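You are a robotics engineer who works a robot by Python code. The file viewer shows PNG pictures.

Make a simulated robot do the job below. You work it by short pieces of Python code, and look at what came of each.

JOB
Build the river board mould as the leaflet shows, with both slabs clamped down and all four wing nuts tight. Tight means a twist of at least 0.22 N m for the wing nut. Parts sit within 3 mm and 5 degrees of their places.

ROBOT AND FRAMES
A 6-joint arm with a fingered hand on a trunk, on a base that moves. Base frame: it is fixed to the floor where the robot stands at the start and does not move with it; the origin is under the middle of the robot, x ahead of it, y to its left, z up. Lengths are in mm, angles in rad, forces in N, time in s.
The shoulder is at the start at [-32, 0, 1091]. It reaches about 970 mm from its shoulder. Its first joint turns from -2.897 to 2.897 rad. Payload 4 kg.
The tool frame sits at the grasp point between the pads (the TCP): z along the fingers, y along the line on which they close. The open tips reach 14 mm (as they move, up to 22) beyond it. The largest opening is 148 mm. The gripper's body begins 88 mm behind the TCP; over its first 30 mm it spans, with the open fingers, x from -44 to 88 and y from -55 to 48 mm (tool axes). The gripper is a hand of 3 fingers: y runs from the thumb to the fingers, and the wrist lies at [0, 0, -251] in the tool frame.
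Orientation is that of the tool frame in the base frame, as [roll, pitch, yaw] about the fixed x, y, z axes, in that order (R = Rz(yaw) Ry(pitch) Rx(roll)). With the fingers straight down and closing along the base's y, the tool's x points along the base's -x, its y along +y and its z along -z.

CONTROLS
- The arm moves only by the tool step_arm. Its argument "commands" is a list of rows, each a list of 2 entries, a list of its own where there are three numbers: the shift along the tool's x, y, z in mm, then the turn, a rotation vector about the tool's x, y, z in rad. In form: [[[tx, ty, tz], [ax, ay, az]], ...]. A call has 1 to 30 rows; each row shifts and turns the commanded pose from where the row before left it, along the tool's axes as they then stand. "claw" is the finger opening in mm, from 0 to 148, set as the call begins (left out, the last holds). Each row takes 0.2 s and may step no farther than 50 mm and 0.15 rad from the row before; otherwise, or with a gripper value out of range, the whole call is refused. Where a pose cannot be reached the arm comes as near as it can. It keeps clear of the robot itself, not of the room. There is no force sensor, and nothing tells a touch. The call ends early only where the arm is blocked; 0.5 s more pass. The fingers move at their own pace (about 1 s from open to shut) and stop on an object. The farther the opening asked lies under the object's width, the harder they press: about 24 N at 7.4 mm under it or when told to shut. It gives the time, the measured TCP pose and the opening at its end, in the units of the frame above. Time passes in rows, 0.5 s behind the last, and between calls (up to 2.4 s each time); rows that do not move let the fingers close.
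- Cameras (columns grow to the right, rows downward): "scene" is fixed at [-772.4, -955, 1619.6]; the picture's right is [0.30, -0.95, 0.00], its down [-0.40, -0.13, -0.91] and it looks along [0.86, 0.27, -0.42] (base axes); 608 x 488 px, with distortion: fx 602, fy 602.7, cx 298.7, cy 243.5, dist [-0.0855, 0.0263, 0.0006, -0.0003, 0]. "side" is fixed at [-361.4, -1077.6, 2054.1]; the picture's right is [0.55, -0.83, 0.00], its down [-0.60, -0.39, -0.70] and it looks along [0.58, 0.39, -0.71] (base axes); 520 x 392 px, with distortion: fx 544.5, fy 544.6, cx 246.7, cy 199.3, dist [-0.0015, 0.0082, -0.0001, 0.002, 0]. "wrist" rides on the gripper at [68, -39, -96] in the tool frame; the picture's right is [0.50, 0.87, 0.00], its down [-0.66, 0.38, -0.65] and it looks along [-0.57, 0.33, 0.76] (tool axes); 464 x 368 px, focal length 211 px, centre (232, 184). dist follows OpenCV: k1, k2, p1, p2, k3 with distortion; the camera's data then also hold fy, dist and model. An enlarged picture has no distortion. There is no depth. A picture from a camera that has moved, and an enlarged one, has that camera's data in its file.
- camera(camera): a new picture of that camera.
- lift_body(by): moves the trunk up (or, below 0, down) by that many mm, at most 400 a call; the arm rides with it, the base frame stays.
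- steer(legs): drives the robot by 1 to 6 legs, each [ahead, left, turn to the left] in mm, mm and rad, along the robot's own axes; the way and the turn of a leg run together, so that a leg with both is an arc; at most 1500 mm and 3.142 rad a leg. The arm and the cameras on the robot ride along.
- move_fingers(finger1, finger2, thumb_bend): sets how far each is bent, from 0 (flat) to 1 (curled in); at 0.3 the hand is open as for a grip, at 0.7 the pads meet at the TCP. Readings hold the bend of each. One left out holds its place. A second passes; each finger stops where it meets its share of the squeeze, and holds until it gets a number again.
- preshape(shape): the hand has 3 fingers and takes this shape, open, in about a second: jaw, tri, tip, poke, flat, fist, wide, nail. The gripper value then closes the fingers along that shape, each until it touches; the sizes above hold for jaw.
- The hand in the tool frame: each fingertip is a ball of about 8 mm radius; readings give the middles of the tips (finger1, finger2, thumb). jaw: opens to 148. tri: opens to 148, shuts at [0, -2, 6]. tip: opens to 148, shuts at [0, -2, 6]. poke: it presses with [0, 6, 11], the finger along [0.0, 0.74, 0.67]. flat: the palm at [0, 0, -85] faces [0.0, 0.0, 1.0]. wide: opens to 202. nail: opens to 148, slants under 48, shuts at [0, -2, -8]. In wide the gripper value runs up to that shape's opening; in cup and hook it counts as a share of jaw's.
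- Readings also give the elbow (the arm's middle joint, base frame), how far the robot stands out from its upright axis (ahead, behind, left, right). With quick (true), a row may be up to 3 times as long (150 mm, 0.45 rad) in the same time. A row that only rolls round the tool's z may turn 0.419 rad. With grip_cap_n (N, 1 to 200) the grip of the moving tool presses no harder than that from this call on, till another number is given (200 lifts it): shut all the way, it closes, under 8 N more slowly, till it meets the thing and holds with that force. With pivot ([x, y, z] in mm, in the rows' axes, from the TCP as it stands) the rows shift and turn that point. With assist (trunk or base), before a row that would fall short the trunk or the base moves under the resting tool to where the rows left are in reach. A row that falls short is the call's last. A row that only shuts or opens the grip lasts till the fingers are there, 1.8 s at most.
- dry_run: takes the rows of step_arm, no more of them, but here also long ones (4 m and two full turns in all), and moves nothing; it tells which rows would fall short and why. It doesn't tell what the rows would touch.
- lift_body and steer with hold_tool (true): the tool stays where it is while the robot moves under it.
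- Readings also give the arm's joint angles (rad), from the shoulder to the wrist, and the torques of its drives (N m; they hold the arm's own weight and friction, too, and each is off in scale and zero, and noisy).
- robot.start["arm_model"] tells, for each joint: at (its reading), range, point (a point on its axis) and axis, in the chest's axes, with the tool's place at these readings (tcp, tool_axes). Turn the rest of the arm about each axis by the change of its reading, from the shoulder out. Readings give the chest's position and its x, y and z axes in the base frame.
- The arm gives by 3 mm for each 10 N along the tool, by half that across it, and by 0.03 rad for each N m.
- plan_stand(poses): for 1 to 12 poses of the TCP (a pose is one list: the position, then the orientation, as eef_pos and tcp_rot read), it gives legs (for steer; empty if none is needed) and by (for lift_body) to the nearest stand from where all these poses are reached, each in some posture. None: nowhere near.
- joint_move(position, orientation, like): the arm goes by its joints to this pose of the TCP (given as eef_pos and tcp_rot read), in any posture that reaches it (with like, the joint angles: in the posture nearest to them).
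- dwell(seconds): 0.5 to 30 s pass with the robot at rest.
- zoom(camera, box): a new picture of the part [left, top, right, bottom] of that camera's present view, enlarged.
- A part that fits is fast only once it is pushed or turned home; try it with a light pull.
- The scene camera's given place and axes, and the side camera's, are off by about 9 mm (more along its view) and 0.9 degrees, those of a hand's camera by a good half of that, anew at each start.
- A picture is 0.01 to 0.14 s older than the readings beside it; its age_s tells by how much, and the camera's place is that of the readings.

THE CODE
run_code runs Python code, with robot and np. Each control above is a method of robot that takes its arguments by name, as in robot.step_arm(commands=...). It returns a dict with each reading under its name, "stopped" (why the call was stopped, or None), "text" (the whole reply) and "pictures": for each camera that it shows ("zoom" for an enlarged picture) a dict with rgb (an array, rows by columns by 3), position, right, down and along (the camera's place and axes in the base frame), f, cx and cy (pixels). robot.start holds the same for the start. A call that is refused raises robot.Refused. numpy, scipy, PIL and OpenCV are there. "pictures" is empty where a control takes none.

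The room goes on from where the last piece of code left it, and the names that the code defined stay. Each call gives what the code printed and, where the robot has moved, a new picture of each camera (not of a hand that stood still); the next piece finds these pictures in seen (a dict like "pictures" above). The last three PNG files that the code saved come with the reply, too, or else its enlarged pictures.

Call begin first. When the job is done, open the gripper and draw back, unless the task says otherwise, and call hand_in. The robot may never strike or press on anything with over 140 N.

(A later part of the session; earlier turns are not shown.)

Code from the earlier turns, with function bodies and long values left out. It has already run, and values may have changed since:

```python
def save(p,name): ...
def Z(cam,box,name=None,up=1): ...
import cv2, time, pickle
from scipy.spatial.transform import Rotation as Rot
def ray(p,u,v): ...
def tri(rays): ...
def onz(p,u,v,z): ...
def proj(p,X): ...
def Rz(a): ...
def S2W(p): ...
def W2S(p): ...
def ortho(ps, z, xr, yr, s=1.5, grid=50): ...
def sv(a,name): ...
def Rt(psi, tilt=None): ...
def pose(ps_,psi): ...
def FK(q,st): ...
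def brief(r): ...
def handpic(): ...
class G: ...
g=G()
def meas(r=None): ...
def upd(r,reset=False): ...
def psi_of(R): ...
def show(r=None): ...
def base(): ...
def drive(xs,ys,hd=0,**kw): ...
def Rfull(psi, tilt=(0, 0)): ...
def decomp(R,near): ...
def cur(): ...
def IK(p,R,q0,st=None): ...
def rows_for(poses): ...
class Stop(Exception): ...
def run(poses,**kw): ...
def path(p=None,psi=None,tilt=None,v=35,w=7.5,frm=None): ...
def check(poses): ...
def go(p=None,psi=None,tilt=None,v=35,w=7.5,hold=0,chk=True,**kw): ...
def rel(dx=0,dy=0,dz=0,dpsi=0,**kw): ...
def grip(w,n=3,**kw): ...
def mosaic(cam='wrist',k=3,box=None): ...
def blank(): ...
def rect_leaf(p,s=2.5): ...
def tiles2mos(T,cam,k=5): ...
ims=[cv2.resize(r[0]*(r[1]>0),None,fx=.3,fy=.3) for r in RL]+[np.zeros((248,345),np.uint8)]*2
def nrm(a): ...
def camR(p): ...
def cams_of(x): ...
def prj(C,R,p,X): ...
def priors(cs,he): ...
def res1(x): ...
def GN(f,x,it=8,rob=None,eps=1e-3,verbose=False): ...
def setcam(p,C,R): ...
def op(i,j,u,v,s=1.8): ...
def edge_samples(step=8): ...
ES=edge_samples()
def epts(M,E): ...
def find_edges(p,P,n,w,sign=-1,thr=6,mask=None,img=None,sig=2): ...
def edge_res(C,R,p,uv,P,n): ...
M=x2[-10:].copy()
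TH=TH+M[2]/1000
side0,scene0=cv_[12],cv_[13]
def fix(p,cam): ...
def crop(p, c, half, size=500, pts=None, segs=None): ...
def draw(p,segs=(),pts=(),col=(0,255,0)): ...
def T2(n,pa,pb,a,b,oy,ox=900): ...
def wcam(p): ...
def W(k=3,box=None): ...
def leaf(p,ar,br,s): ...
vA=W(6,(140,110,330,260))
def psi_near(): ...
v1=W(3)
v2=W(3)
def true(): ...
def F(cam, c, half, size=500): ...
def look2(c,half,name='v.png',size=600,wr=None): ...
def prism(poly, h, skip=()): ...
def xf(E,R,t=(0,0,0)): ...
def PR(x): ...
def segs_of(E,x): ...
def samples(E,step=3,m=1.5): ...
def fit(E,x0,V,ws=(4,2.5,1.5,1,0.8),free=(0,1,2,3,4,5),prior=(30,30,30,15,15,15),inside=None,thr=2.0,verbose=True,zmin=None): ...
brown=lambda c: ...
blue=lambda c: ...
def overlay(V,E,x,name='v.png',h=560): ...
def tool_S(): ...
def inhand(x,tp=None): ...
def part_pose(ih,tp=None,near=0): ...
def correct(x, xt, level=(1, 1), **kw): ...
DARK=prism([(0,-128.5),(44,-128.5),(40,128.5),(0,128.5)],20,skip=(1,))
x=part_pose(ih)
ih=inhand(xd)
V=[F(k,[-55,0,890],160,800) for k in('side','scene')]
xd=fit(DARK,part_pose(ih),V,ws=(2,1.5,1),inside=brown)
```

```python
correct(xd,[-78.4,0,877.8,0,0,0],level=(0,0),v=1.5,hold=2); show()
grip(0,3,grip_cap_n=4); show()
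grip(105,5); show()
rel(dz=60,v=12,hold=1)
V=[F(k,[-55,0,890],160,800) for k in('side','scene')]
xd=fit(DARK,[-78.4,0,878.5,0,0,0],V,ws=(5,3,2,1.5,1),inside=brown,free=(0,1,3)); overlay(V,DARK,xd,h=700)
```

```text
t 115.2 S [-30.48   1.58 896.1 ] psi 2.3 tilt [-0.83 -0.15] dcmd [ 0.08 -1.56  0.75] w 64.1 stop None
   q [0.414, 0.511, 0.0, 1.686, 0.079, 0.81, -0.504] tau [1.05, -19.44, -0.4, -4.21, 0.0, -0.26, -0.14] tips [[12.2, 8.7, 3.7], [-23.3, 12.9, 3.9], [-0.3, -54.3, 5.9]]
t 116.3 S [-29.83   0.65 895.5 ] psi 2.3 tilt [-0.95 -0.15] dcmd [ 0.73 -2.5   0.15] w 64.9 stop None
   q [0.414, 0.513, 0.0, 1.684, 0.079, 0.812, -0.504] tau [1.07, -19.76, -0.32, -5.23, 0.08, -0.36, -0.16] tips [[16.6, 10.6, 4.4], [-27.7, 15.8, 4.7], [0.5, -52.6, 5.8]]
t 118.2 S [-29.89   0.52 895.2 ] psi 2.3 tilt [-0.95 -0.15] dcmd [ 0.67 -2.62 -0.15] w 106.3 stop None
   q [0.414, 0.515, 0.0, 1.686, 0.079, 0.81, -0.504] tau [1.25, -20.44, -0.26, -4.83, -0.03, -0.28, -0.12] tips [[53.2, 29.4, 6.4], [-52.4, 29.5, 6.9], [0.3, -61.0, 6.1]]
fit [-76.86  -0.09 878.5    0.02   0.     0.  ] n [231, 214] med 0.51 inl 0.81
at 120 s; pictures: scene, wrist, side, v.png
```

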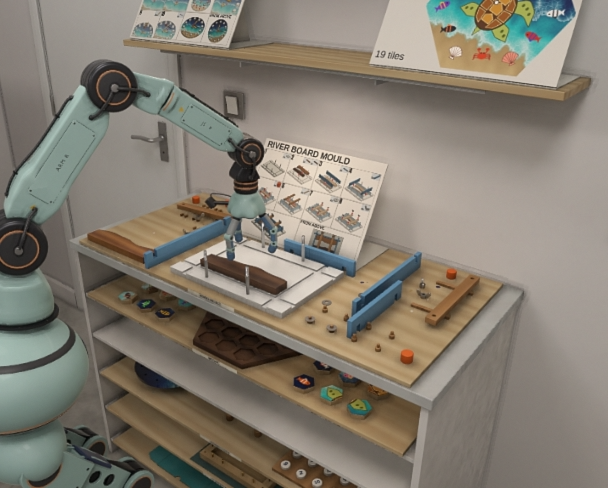

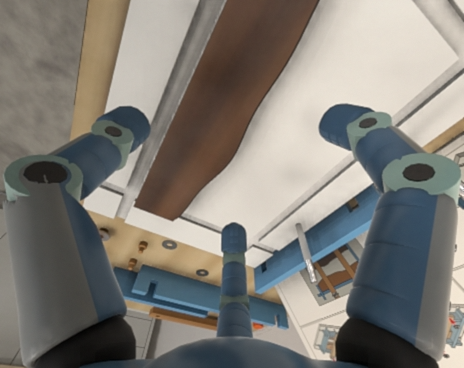

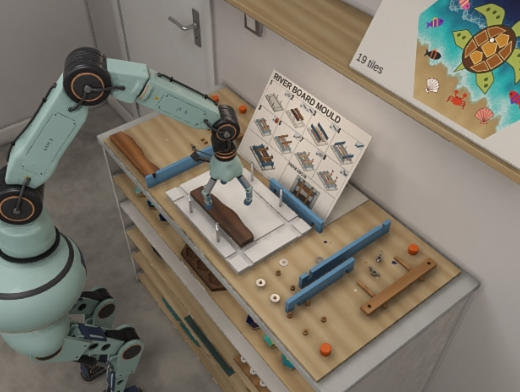

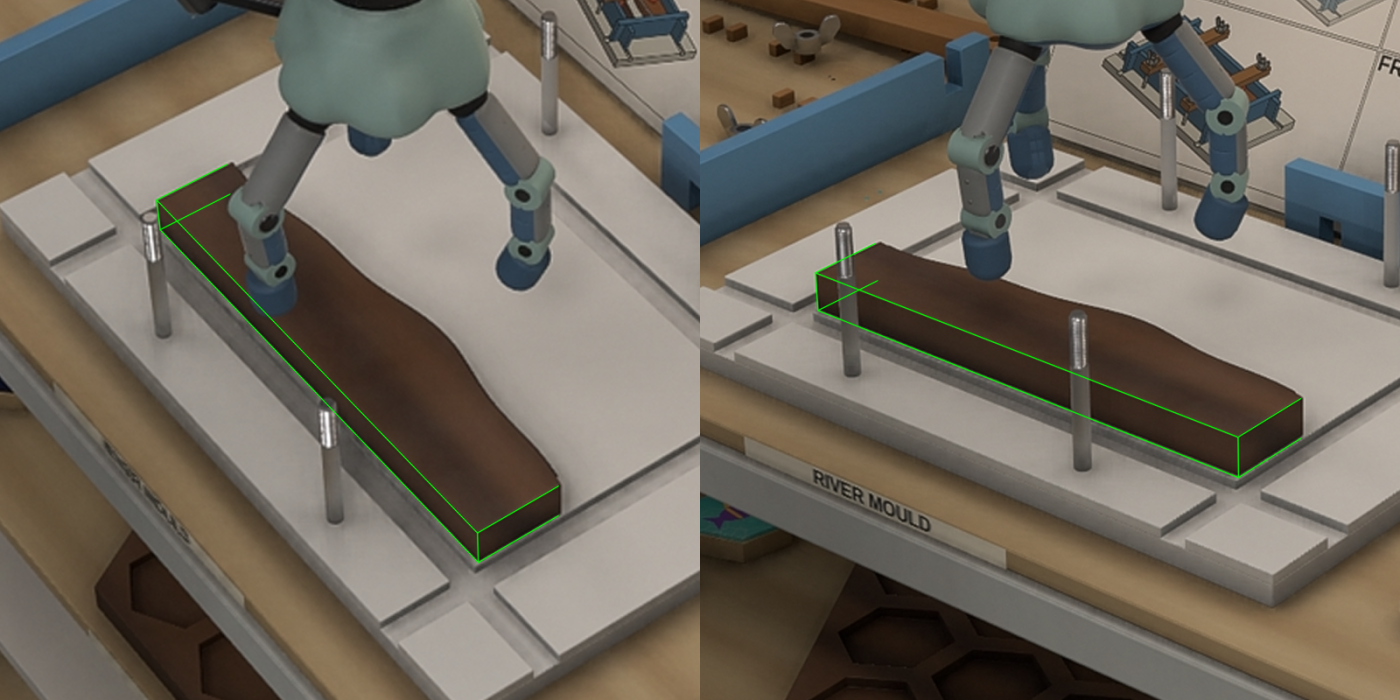

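```python
LIGHT=prism([(0,-128.5),(50,-128.5),(41,128.5),(0,128.5)],20,skip=(1,))
ZT=862.2
go([-30,0,1005]); go([-98,411,990],-6,(0,0),claw=125,hold=2); show()
V=[F(k,[-120,411,875],160,800) for k in('side','scene')]+[W(2)]
xl=fit(LIGHT,[-144,411.5,ZT,0,0,0],V,ws=(3,2,1.5,1),inside=brown,free=(0,1,3)); overlay(V,LIGHT,xl)
```

```text
t 123.5 S [-95.86 409.6  991.7 ] psi -6.5 tilt [0.27 0.03] dcmd [ 2.14 -1.4   1.7 ] w 123.6 stop None
   q [-0.473, 0.22, 0.0, 1.869, -0.094, 0.908, 0.637] tau [-0.48, -16.45, -0.44, -5.14, 0.09, -0.42, -0.15] tips [[60.8, 35.0, 6.2], [-60.9, 34.8, 6.1], [0.7, -70.4, 5.7]]
fit [-143.82  412.07  862.2    -0.05    0.      0.  ] n [189, 200, 80] med 0.63 inl 0.65
at 124 s; pictures: scene, wrist, side, v.png
```

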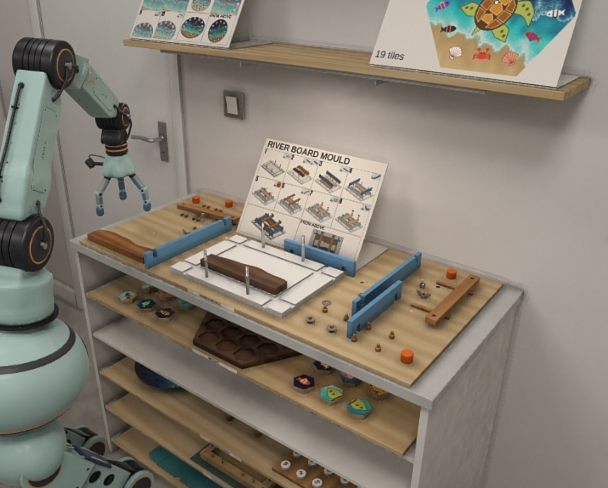

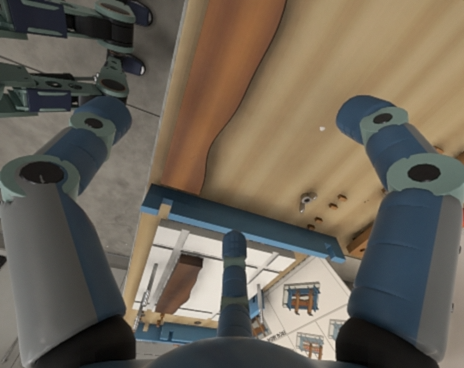

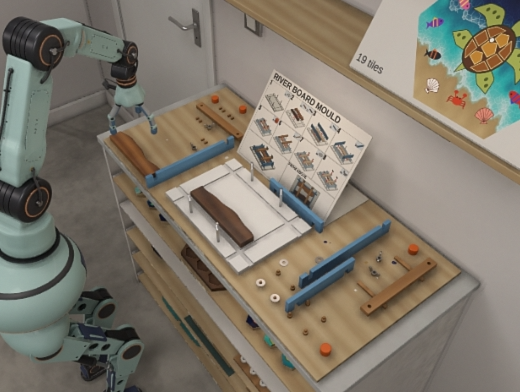

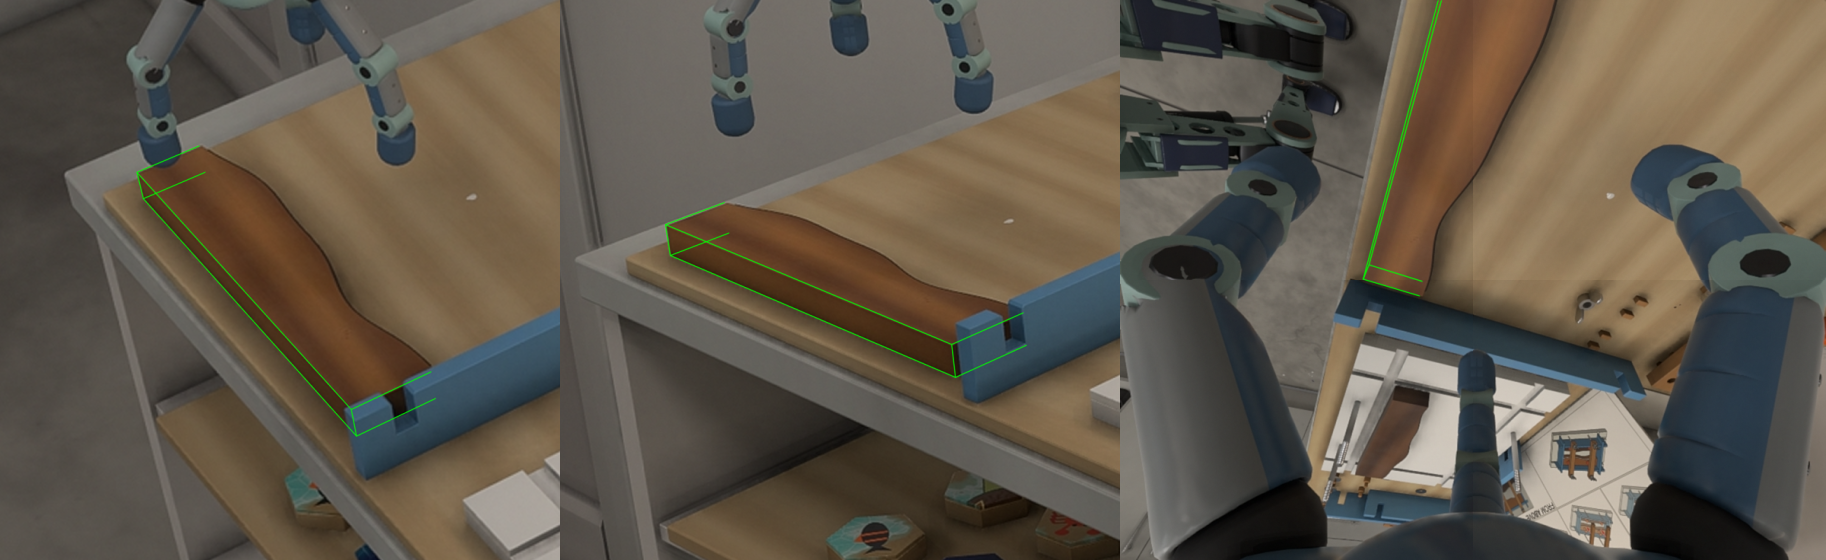

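```python
go([-99,410,879],v=15,hold=2); show()
grip(0,8,grip_cap_n=7); show()
grip(0,3,grip_cap_n=14); show()
rel(dz=15,v=5,hold=2); show()
look2([-120,411,890],150)
```

```text
t 125.6 S [-96.24 409.78 880.4 ] psi -6.4 tilt [0.17 0.15] dcmd [ 2.76 -0.22  1.4 ] w 123.6 stop None
   q [-0.454, 0.407, 0.0, 1.957, -0.119, 0.632, 0.656] tau [-0.96, -18.26, -0.42, -3.82, 0.03, -0.41, -0.15] tips [[60.8, 35.0, 6.2], [-60.9, 34.8, 6.1], [0.7, -70.4, 5.7]]
t 132.4 S [-96.37 410.16 880.5 ] psi -6.4 tilt [0.28 0.14] dcmd [2.63 0.16 1.5 ] w 54.4 stop None
   q [-0.456, 0.407, 0.0, 1.957, -0.12, 0.632, 0.658] tau [-1.71, -16.47, -0.36, -3.72, 0.27, -0.16, -0.16] tips [[8.8, 5.7, 3.8], [-7.7, 6.4, 4.3], [0.6, -57.7, 6.0]]
t 133.0 S [-96.76 410.34 880.8 ] psi -6.4 tilt [0.17 0.15] dcmd [2.24 0.34 1.8 ] w 53.6 stop None
   q [-0.456, 0.408, 0.0, 1.957, -0.117, 0.632, 0.654] tau [-1.27, -17.22, -0.28, -4.15, 0.24, -0.23, -0.15] tips [[8.0, 6.0, 2.5], [-7.0, 4.8, 2.5], [-0.4, -57.2, 6.3]]
t 134.1 S [-97.14 409.03 895.  ] psi -6.4 tilt [0.28 0.14] dcmd [ 1.86 -0.97  1.  ] w 53.6 stop None
   q [-0.457, 0.377, 0.0, 1.957, -0.115, 0.66, 0.654] tau [-1.08, -18.0, -0.33, -4.92, 0.01, -0.25, -0.12] tips [[8.9, 4.6, 3.7], [-7.0, 4.8, 2.5], [-0.6, -57.5, 6.0]]
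at 134 s; pictures: scene, wrist, side, v.png
```

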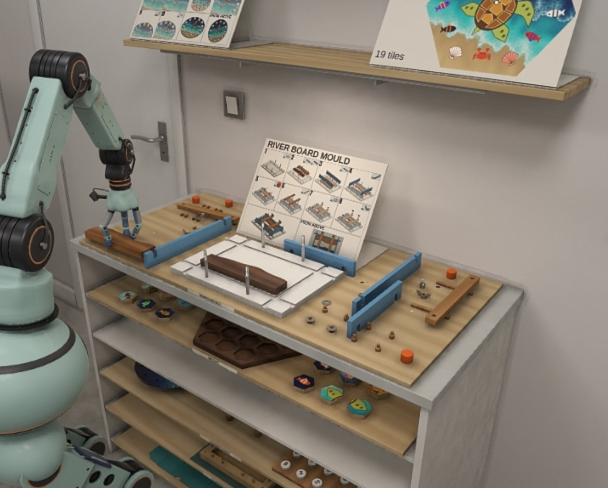

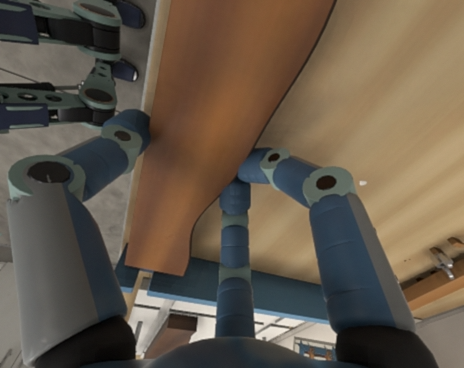

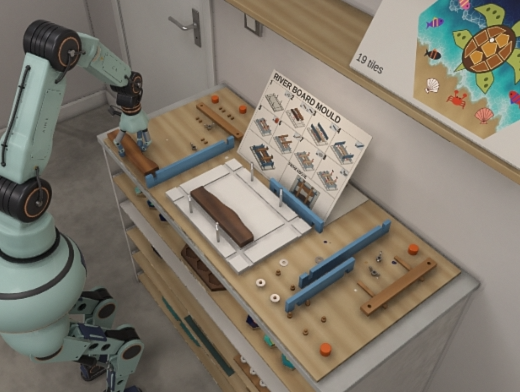

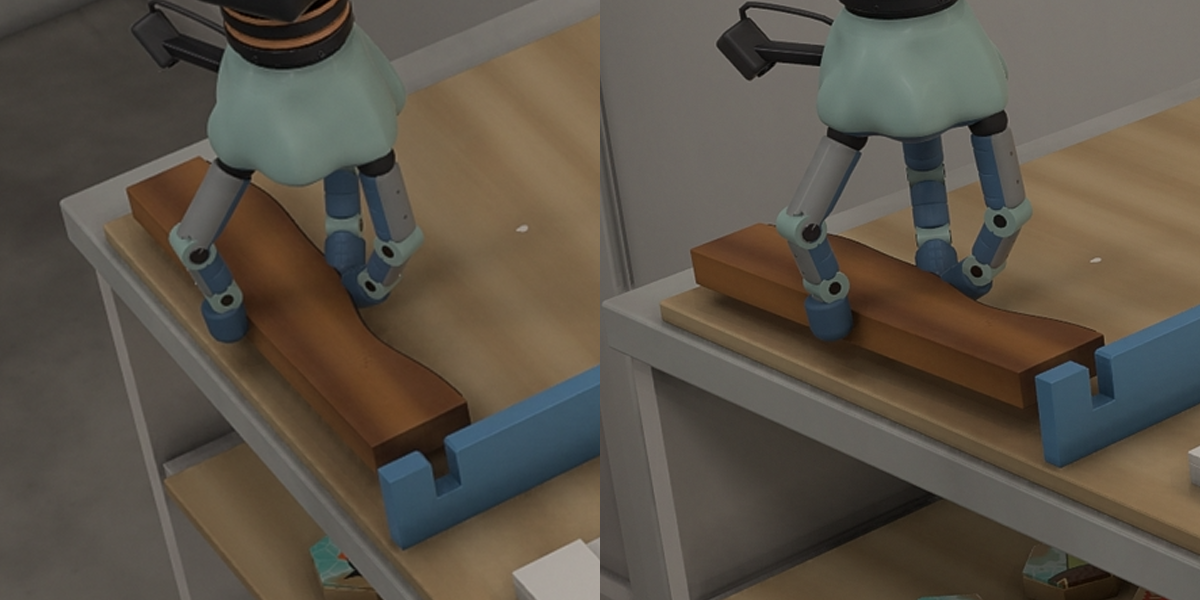

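```python
rel(dz=55,v=8,hold=2); show()
V=[F(k,[-120,411,945],160,800) for k in('side','scene')]+[W(2)]
xl=fit(LIGHT,[-148,412,932,-1,0,0],V,ws=(8,6,4,2.5,1.5,1),inside=brown); overlay(V,LIGHT,xl)
```

```text
t 136.0 S [-96.78 408.63 950.2 ] psi -6.4 tilt [0.28 0.14] dcmd [ 2.22 -1.37  1.2 ] w 53.6 stop None
   q [-0.464, 0.279, 0.0, 1.918, -0.101, 0.796, 0.642] tau [-0.97, -17.01, -0.31, -5.73, 0.03, -0.35, -0.1] tips [[8.4, 5.3, 3.7], [-7.1, 4.0, 2.6], [-0.6, -57.5, 6.0]]
fit [-148.01  413.44  930.32    0.32   -1.14   -1.68] n [189, 221, 76] med 0.51 inl 0.74
at 136 s; pictures: scene, wrist, side, v.png
```

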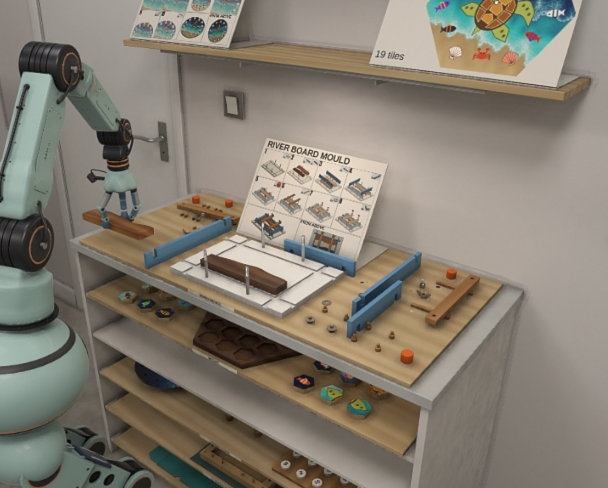

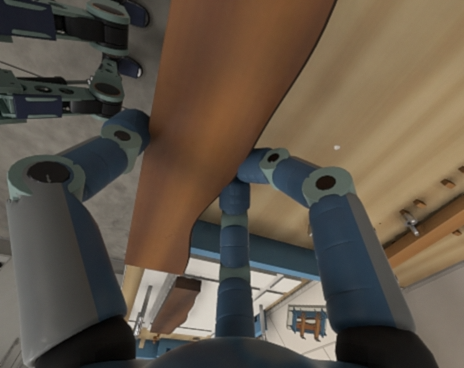

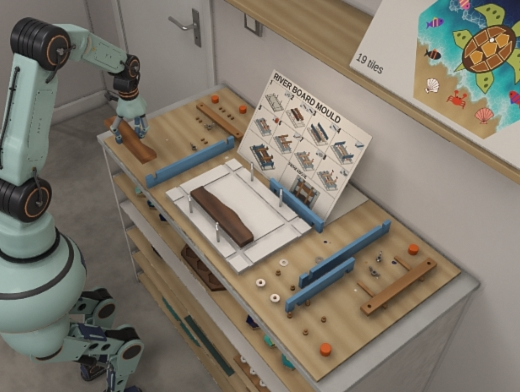

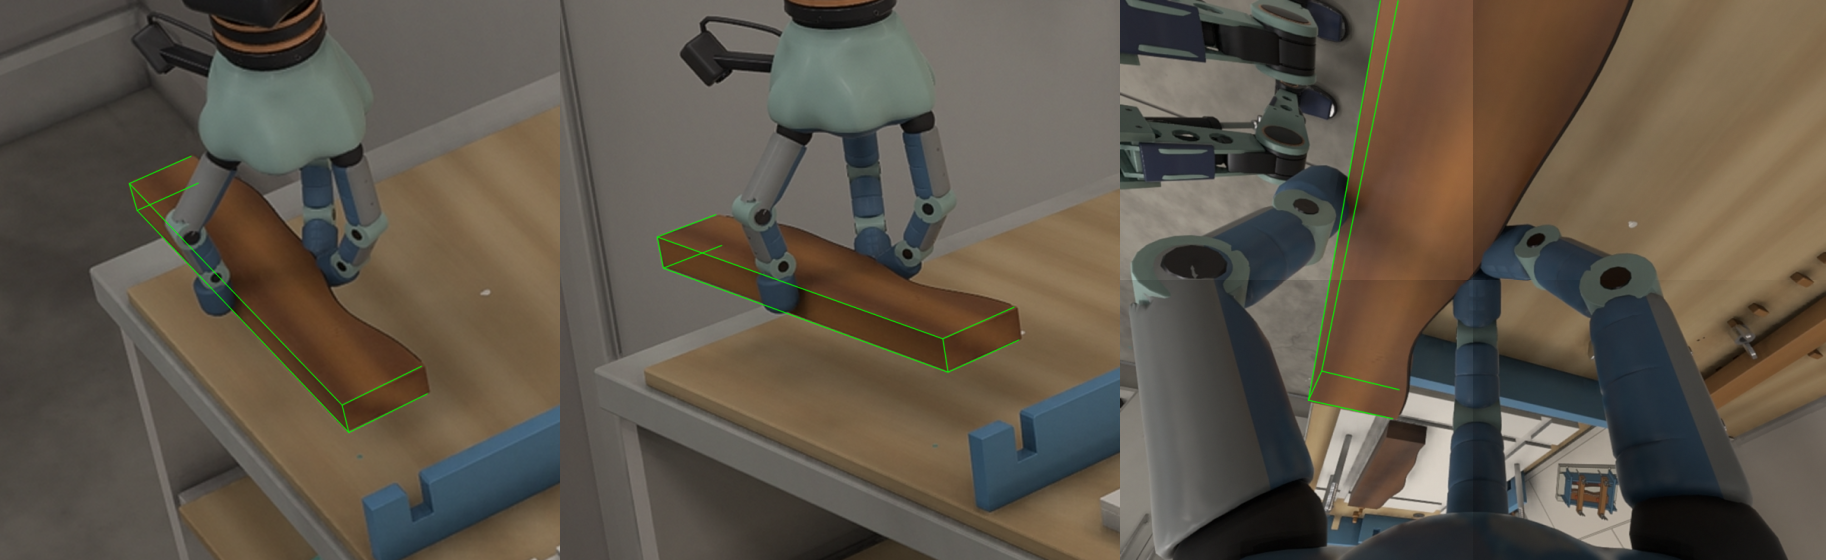

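```python
ih=inhand(xl)
go([-60,400,1005],v=12); go([0,60,1005],-170,v=20,w=4); go([26,4,1005],-186.7,v=15,w=4,hold=1); show()
go([26,4,930],v=10,hold=2); show()
V=[F(k,[55,0,915],160,800) for k in('side','scene')]+[W(2)]
x=part_pose(ih,near=-180); print(x); xl=fit(LIGHT,x,V,ws=(5,3,2,1.5,1),inside=brown); overlay(V,LIGHT,xl)
```

```text
t 147.9 S [  26.42    3.06 1005.8 ] psi 173.2 tilt [0.01 0.35] dcmd [ 0.42 -0.94  0.8 ] w 54.3 stop None
   q [0.389, 0.483, 0.0, 1.375, 0.073, 1.138, 2.845] tau [0.77, -22.82, -0.47, -6.36, -0.07, -0.47, -0.15] tips [[7.4, 5.0, 3.0], [-7.1, 4.0, 2.6], [-0.6, -57.5, 6.0]]
t 150.0 S [ 27.02   2.85 929.2 ] psi 173.2 tilt [0.07 0.34] dcmd [ 1.02 -1.15 -0.8 ] w 54.1 stop None
   q [0.38, 0.572, 0.0, 1.452, 0.077, 0.97, 2.84] tau [1.34, -23.5, -0.38, -5.99, -0.01, -0.47, -0.13] tips [[7.4, 5.0, 3.0], [-7.1, 4.0, 2.6], [-0.6, -57.5, 6.0]]
[  80.32   -1.03  909.05 -180.02   -1.55   -1.29]
fit [  80.49   -0.19  909.07 -180.13   -1.27   -0.79] n [102, 119, 76] med 0.33 inl 0.87
at 150 s; pictures: scene, wrist, side, v.png
```

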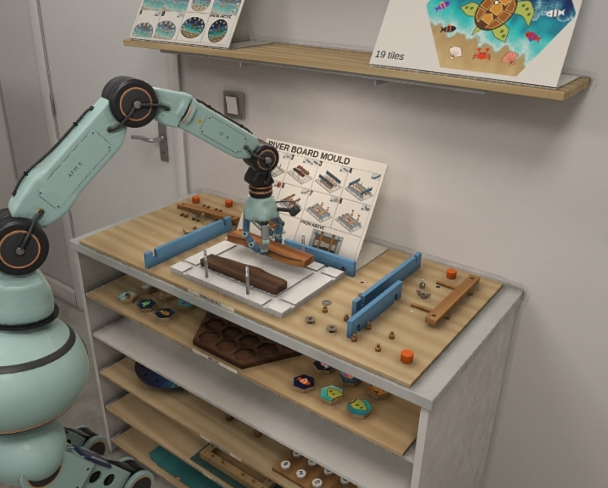

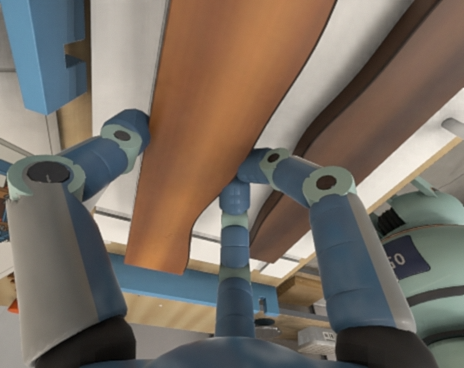

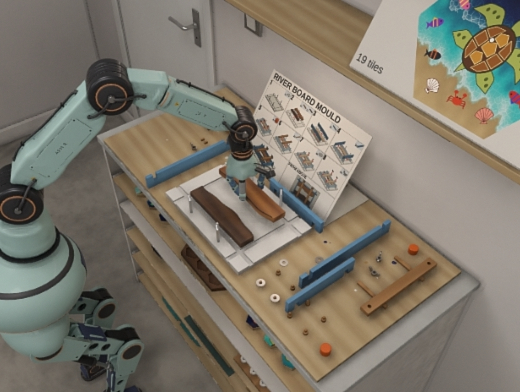

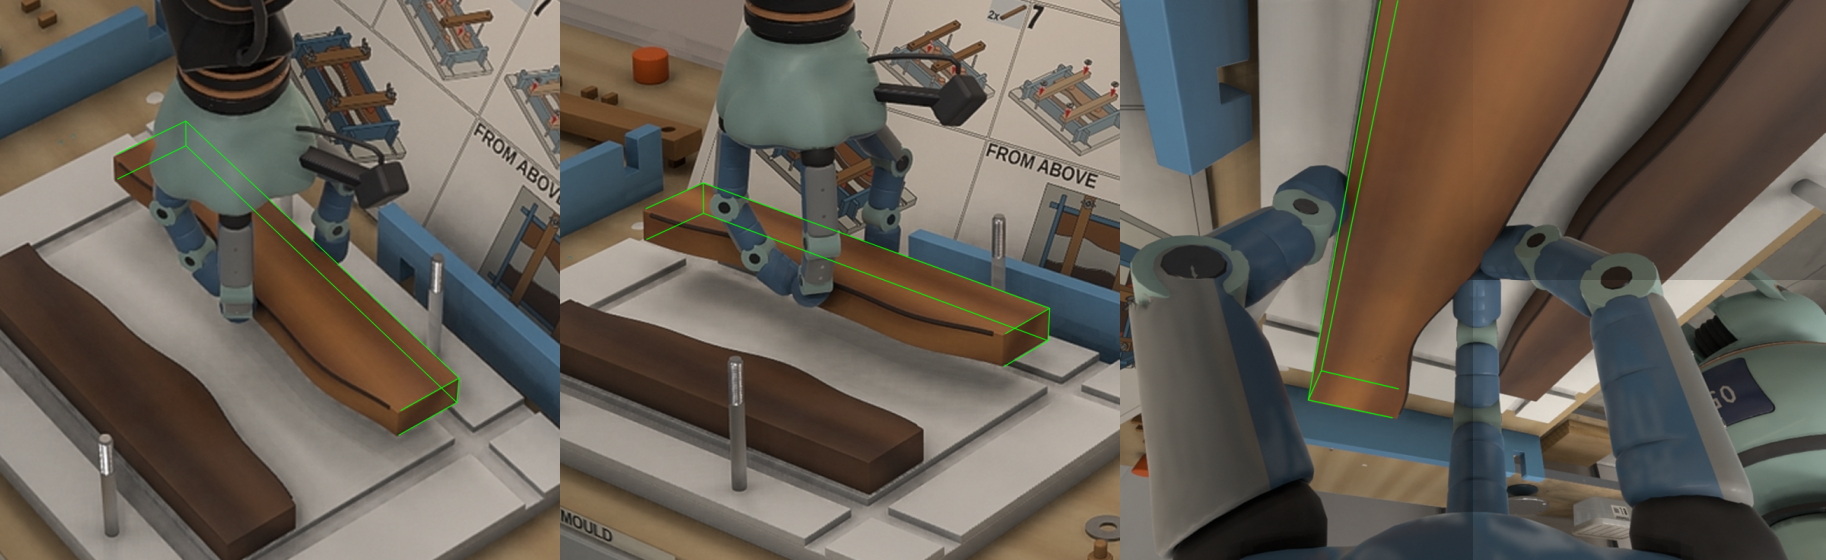

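```python
ih=inhand(xl)
correct(xl,[79,0,881.5,-180,0,0],v=6,hold=2)
V=[F(k,[55,0,890],160,800) for k in('side','scene')]+[W(2)]
xl=fit(LIGHT,part_pose(ih,near=-180),V,ws=(2,1.5,1),inside=brown)
assert abs(xl[0]-79)<2.5 and abs(xl[1])<2.5 and abs(xl[2]-881.5)<2.5
correct(xl,[79,0,877.6,-180,0,0],level=(0,0),v=1.5,hold=2); show()
grip(112,5); show()
rel(dz=100,v=12,hold=1)
V=[F(k,[55,0,890],160,800) for k in('side','scene')]+[W(2)]
xl=fit(LIGHT,[78.4,0,878.5,-180,0,0],V,ws=(4,3,2,1.5,1),inside=brown,free=(0,1,3)); overlay(V,LIGHT,xl)
```

```text
fit [  77.58    0.28  880.92 -180.     -0.05   -0.24] n [102, 119, 76] med 0.31 inl 0.87
t 152.6 S [ 26.71   2.53 897.9 ] psi 173.4 tilt [ 0.72 -1.06] dcmd [ 1.07 -1.71 -0.36] w 54.1 stop None
   q [0.37, 0.602, 0.0, 1.497, 0.059, 0.874, 2.855] tau [1.41, -23.33, -0.41, -5.86, -0.01, -0.49, -0.12] tips [[7.4, 5.0, 3.0], [-7.1, 4.0, 2.6], [-0.6, -57.5, 6.0]]
t 154.6 S [ 24.56   4.1  898.3 ] psi 173.4 tilt [ 0.76 -1.18] dcmd [-1.08 -0.14  0.04] w 113.0 stop None
   q [0.37, 0.6, 0.0, 1.503, 0.059, 0.871, 2.855] tau [1.07, -22.19, -0.31, -5.41, -0.02, -0.39, -0.14] tips [[55.4, 32.5, 5.4], [-55.0, 32.4, 5.7], [-0.1, -64.6, 6.4]]
fit [  79.26   -0.58  878.5  -179.99    0.      0.  ] n [122, 138, 80] med 0.49 inl 0.83
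at 157 s; pictures: scene, wrist, side, v.png
```

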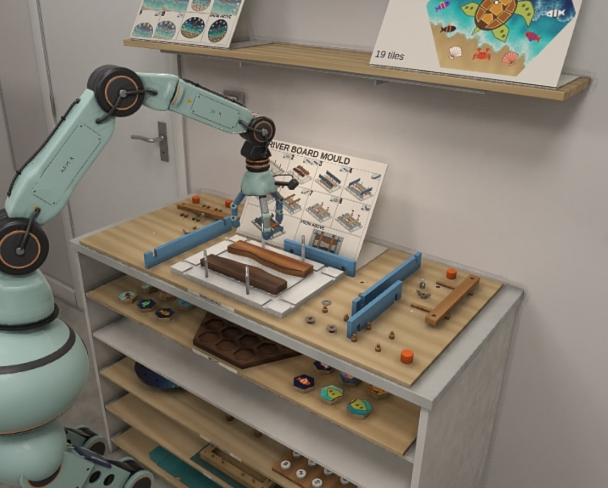

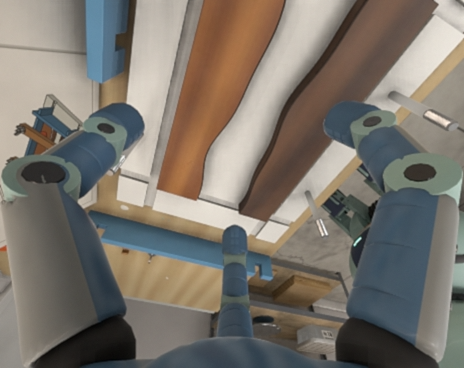

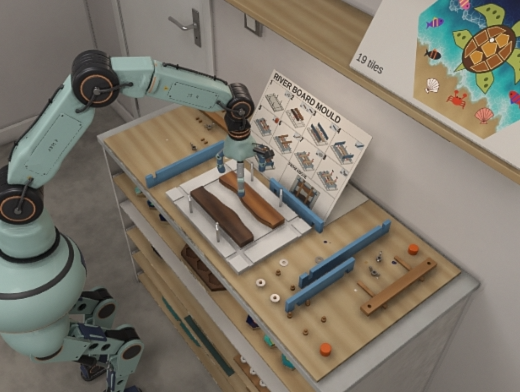

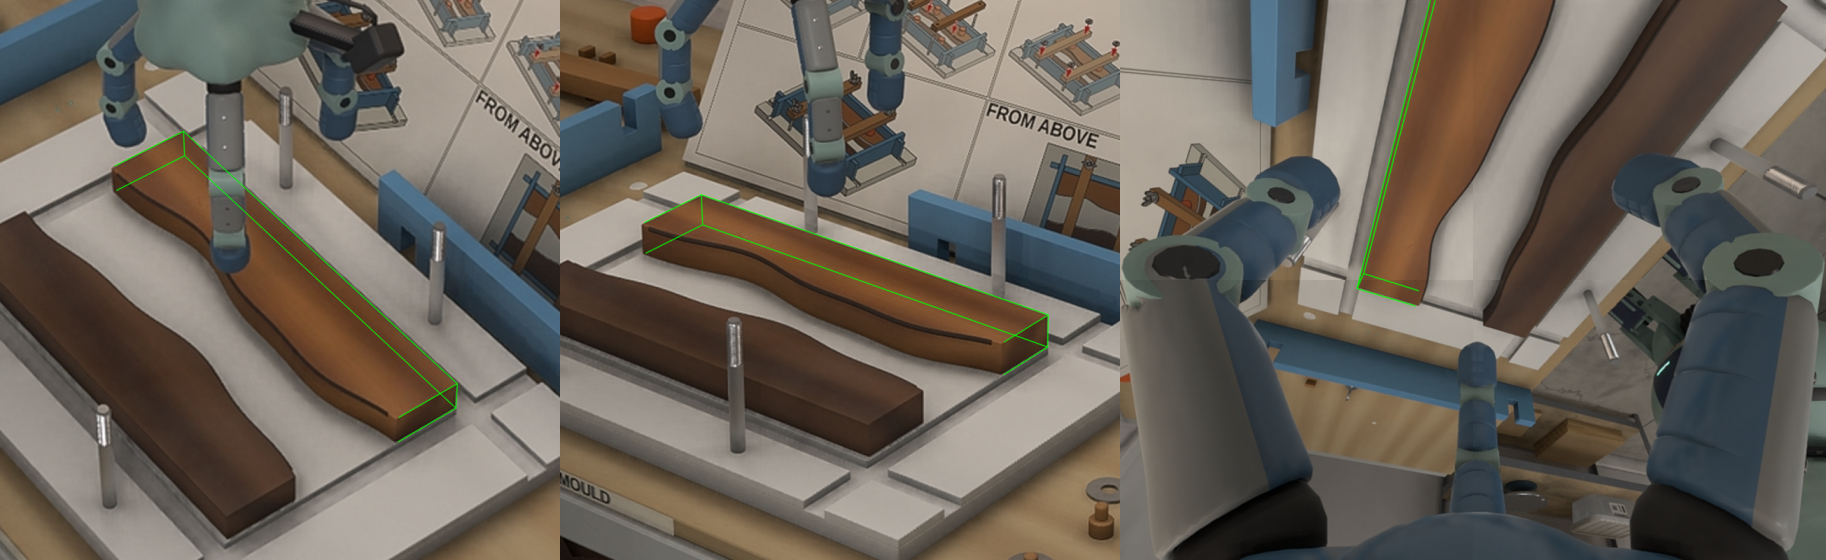

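```python
def locate(p,E=None,ws=(2.5,1.2,0.8),verbose=True):
    E=ES if E is None else E; P,n=epts(M,E); C,R=p['position'].copy(),camR(p); x=np.zeros(6); gr=p['rgb'][...,2].astype(np.float32)
    tp,tR=p['tp'],p['tR']
    def cam(x):
        Q=Rot.from_rotvec(x[3:]/1000).as_matrix(); return tp+x[:3]+Q@(C-tp),Q@R
    for w in ws:
        q=setcam(p,*cam(x)); ok,uv,t=find_edges(q,P,n,w,thr=10,img=gr)
        ui=proj(q,P-2.0*n); col=cv2.remap(p['rgb'],np.clip(ui[:,0:1],-5,3e4).astype(np.float32),np.clip(ui[:,1:2],-5,3e4).astype(np.float32),cv2.INTER_LINEAR)[:,0].astype(float)
        ok&=(col[:,2]>125)&(col[:,0]>=col[:,2])&(col[:,0]<1.2*col[:,2])
        f=lambda x:np.r_[edge_res(*cam(x),p,uv[ok],P[ok],n[ok])/0.25,x[:3]/0.7,x[3:]/1.2]
        x,r,cov=GN(f,x,6,(ok.sum(),lambda k:max(0.7,4*w/(1+k))))
    q=setcam(p,*cam(x)); q.update(tp=tp+x[:3],tR=Rot.from_rotvec(x[3:]/1000).as_matrix()@tR)
    if verbose: print('locate n',ok.sum(),'med %.2f'%(np.median(abs(r[:ok.sum()]))*.25),'d',x[:3]@Rz(TH),x[3:],'tcp',W2S(q['tp']))
    return q
go([0,110,990],-30,(0,0),claw=148,hold=2); va=locate(W(3))
go([0,-120,990],120,(0,0),hold=2); vb=locate(W(3))
xd=fit(DARK,xd,[va,vb],ws=(2,1.5,1),inside=brown,free=(0,1,3)); xl=fit(LIGHT,xl,[va,vb],ws=(2,1.5,1),inside=brown,free=(0,1,3))
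sv(np.vstack([ortho([v],898.5,(-110,110),(-170,170),3.2) for v in (va,vb)]),'v.png')
```

```text
locate n 269 med 0.09 d [-0.68  0.26 -0.37] [ 0.49 -0.69  0.01] tcp [  0.78 109.47 990.19]
locate n 217 med 0.07 d [ 0.1   0.01 -1.1 ] [ 0.07 -0.28 -0.63] tcp [   0.26 -120.82  988.65]
fit [-77.09  -0.56 878.5    0.07   0.     0.  ] n [109, 125] med 0.27 inl 0.91
fit [  78.86   -0.91  878.5  -180.02    0.      0.  ] n [143, 129] med 0.35 inl 0.70
at 166 s; pictures: scene, wrist, side, v.png
```

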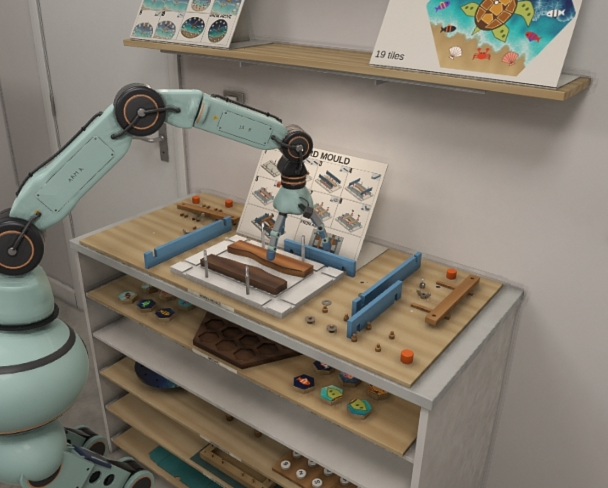

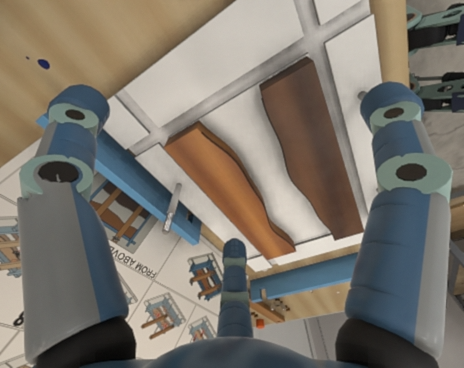

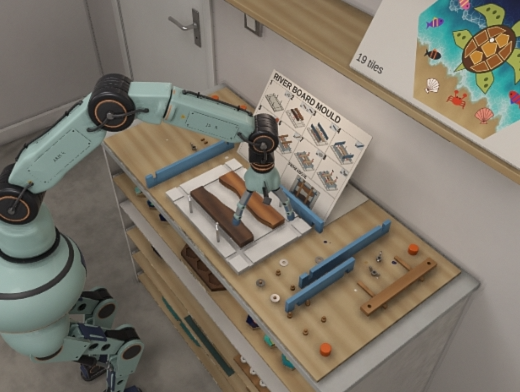

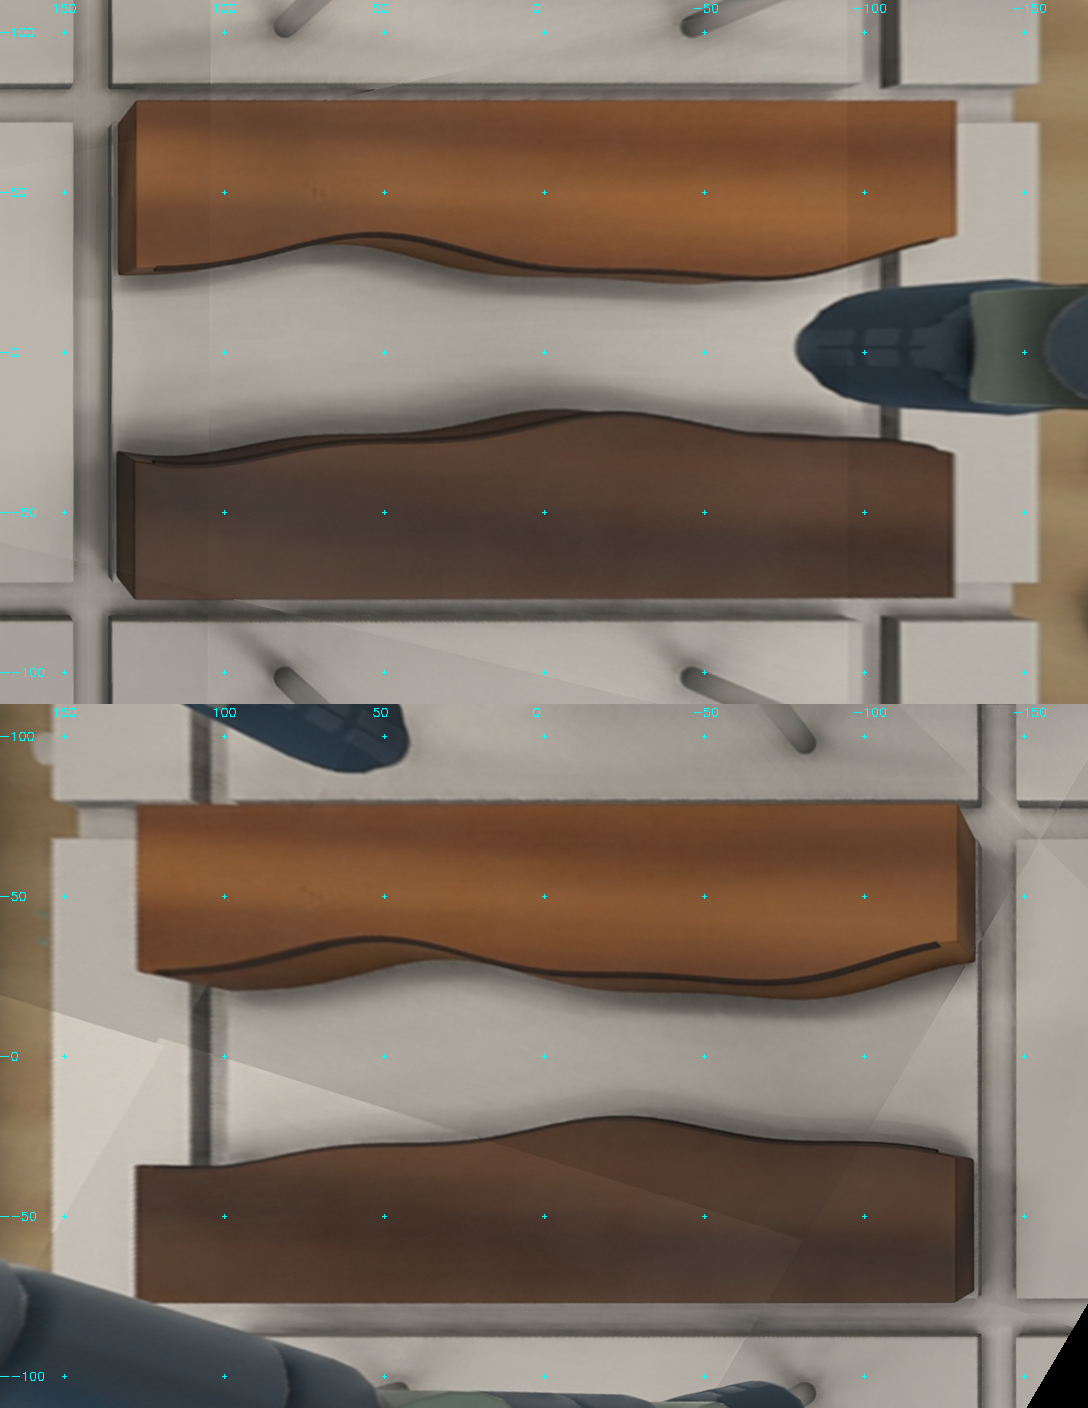

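```python
DARK=prism([(0,-128),(44,-128),(40,128),(0,128)],20,skip=(1,)); LIGHT=prism([(0,-128),(50,-128),(41,128),(0,128)],20,skip=(1,))
Ryz=np.array([[0,0,1.],[1,0,0],[0,1,0]])
def wall(L,H,c,nw,nd,top,t=12):
    a,b=c-nw/2,c+nw/2
    if top: poly=[(-L,0),(L,0),(L,H),(b,H),(b,H-nd),(a,H-nd),(a,H),(-a,H),(-a,H-nd),(-b,H-nd),(-b,H),(-L,H)]
    else: poly=[(-L,0),(-b,0),(-b,nd),(-a,nd),(-a,0),(a,0),(a,nd),(b,nd),(b,0),(L,0),(L,H),(-L,H)]
    return xf(prism(poly,t),Ryz,np.array([-t/2,0,0]))
LONG=wall(165,45,136,14,23,True); SHORT=wall(115,45,86,14,23,False)
go([-30,150,1000],-60,(0,0),hold=1)
r=upd(robot.move_fingers(finger1=0.58,finger2=0.58,thumb_bend=0.6)); print(r['bend'],r['fingertips'])
r=upd(robot.move_fingers(thumb_bend=0.7)); print(r['bend'],r['fingertips'])
r=upd(robot.move_fingers(thumb_bend=0.75)); print(r['bend'],r['fingertips'])
r=upd(robot.move_fingers(thumb_bend=0.8)); print(r['bend'],r['fingertips'])
grip(148,3)
go([-20,215,990],-190,(0,0),hold=2); vc=W(3)
xL=fit(LONG,[10.5,258,ZT,90,0,0],[side0,scene0,vc],ws=(3,2,1.5,1),inside=blue,free=(0,1,2,3))
xR=fit(LONG,[140,-319,ZT,90,0,0],[side0,scene0],ws=(3,2,1.5,1),inside=blue,free=(0,1,2,3))
xA=fit(SHORT,[149,-96,ZT,0,0,0],[side0,scene0,vb,vA],ws=(3,2,1.5,1),inside=blue,free=(0,1,2,3))
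xB=fit(SHORT,[14,-355,ZT,90,0,0],[side0,scene0],ws=(3,2,1.5,1),inside=blue,free=(0,1,2,3))
ims=[draw(crop(scene0,[146,258,885],45,450),segs_of(LONG,xL)),draw(crop(vc,[-120,258,885],45,450),segs_of(LONG,xL)),draw(crop(scene0,[149,-180,885],45,450),segs_of(SHORT,xA)),draw(crop(vb,[149,-10,885],45,450),segs_of(SHORT,xA))]
sv(np.hstack(ims),'v.png')
```

```text
[0.46, 0.46, 0.6] [[43.5, 25.6, 12.3], [-44.5, 25.2, 12.8], [0.2, -45.1, 13.5]]
[0.55, 0.54, 0.7] [[30.7, 18.2, 8.1], [-31.3, 18.9, 8.1], [0.1, -7.9, 5.3]]
[0.57, 0.57, 0.78] [[28.2, 15.9, 6.9], [-27.8, 16.0, 6.8], [0.7, 2.1, -1.5]]
[0.57, 0.57, 0.82] [[28.2, 15.9, 6.9], [-27.8, 16.0, 6.8], [0.2, 9.4, -8.8]]
Traceback (most recent call last):
  File "code39", line 16, in <module>
    go([-20,215,990],-190,(0,0),hold=2); vc=W(3)
    ~~^^^^^^^^^^^^^^^^^^^^^^^^^^^^^^^^^
  File "code15", line 54, in go
    if chk: check(P)
            ~~~~~^^^
  File "code15", line 50, in check
    if e>4: raise Stop('IK fails at %s err %.1f q %s'%(W2S(poses[k][0]),e,q))
            ^^^^^^^^^^^^^^^^^^^^^^^^^^^^^^^^^^^^^^^^^^^^^^^^^^^^^^^^^^^^^^^^^
Stop: IK fails at [-20. 215. 990.] err 53.2 q [0.1  0.26 0.   1.81 0.19 0.9  3.  ]
at 178 s; pictures: scene, wrist, side
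```

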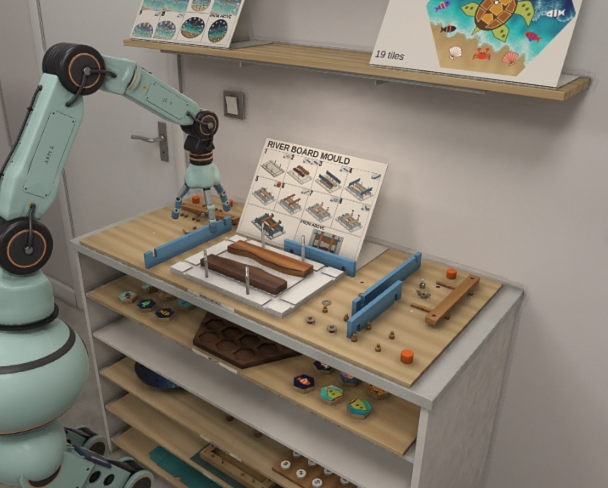

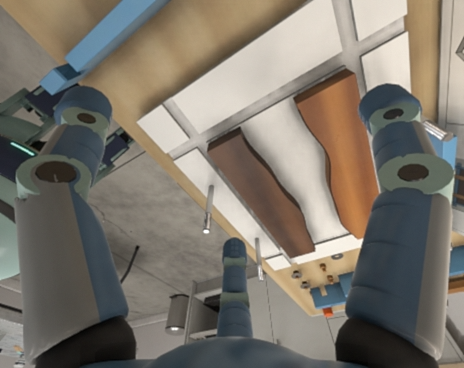

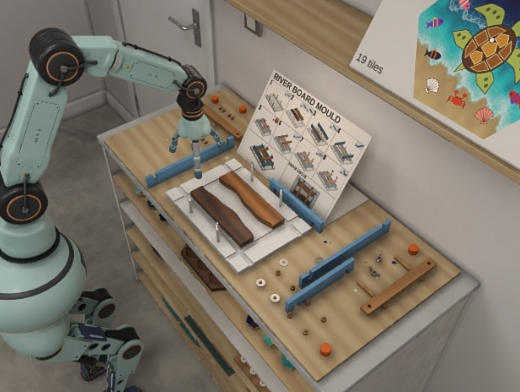

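```python
go([-50,225,990],-160,(0,0),hold=2); vc=W(3)
xL=fit(LONG,[10.5,258,ZT,90,0,0],[side0,scene0,vc],ws=(3,2,1.5,1),inside=blue,free=(0,1,2,3))
xR=fit(LONG,[140,-319,ZT,90,0,0],[side0,scene0],ws=(3,2,1.5,1),inside=blue,free=(0,1,2,3))
xA=fit(SHORT,[149,-96,ZT,0,0,0],[side0,scene0,vb,vA],ws=(3,2,1.5,1),inside=blue,free=(0,1,2,3))
xB=fit(SHORT,[14,-355,ZT,90,0,0],[side0,scene0],ws=(3,2,1.5,1),inside=blue,free=(0,1,2,3))
ims=[draw(crop(scene0,[146,258,885],45,450),segs_of(LONG,xL)),draw(crop(vc,[-120,258,885],45,450),segs_of(LONG,xL)),draw(crop(scene0,[149,-180,885],45,450),segs_of(SHORT,xA)),draw(crop(vb,[149,-10,885],45,450),segs_of(SHORT,xA))]
sv(np.hstack(ims),'v.png')
```

```text
fit [  7.92 255.13 861.69  89.94   0.     0.  ] n [574, 509, 347] med 0.50 inl 0.79
fit [ 141.03 -318.65  861.39   89.96    0.      0.  ] n [577, 539] med 0.51 inl 0.91
fit [148.04 -96.06 861.48   0.46   0.     0.  ] n [364, 304, 222, 276] med 0.33 inl 0.84
fit [  14.86 -354.89  861.43   89.95    0.      0.  ] n [387, 362] med 0.34 inl 0.89
at 181 s; pictures: scene, wrist, side, v.png
```

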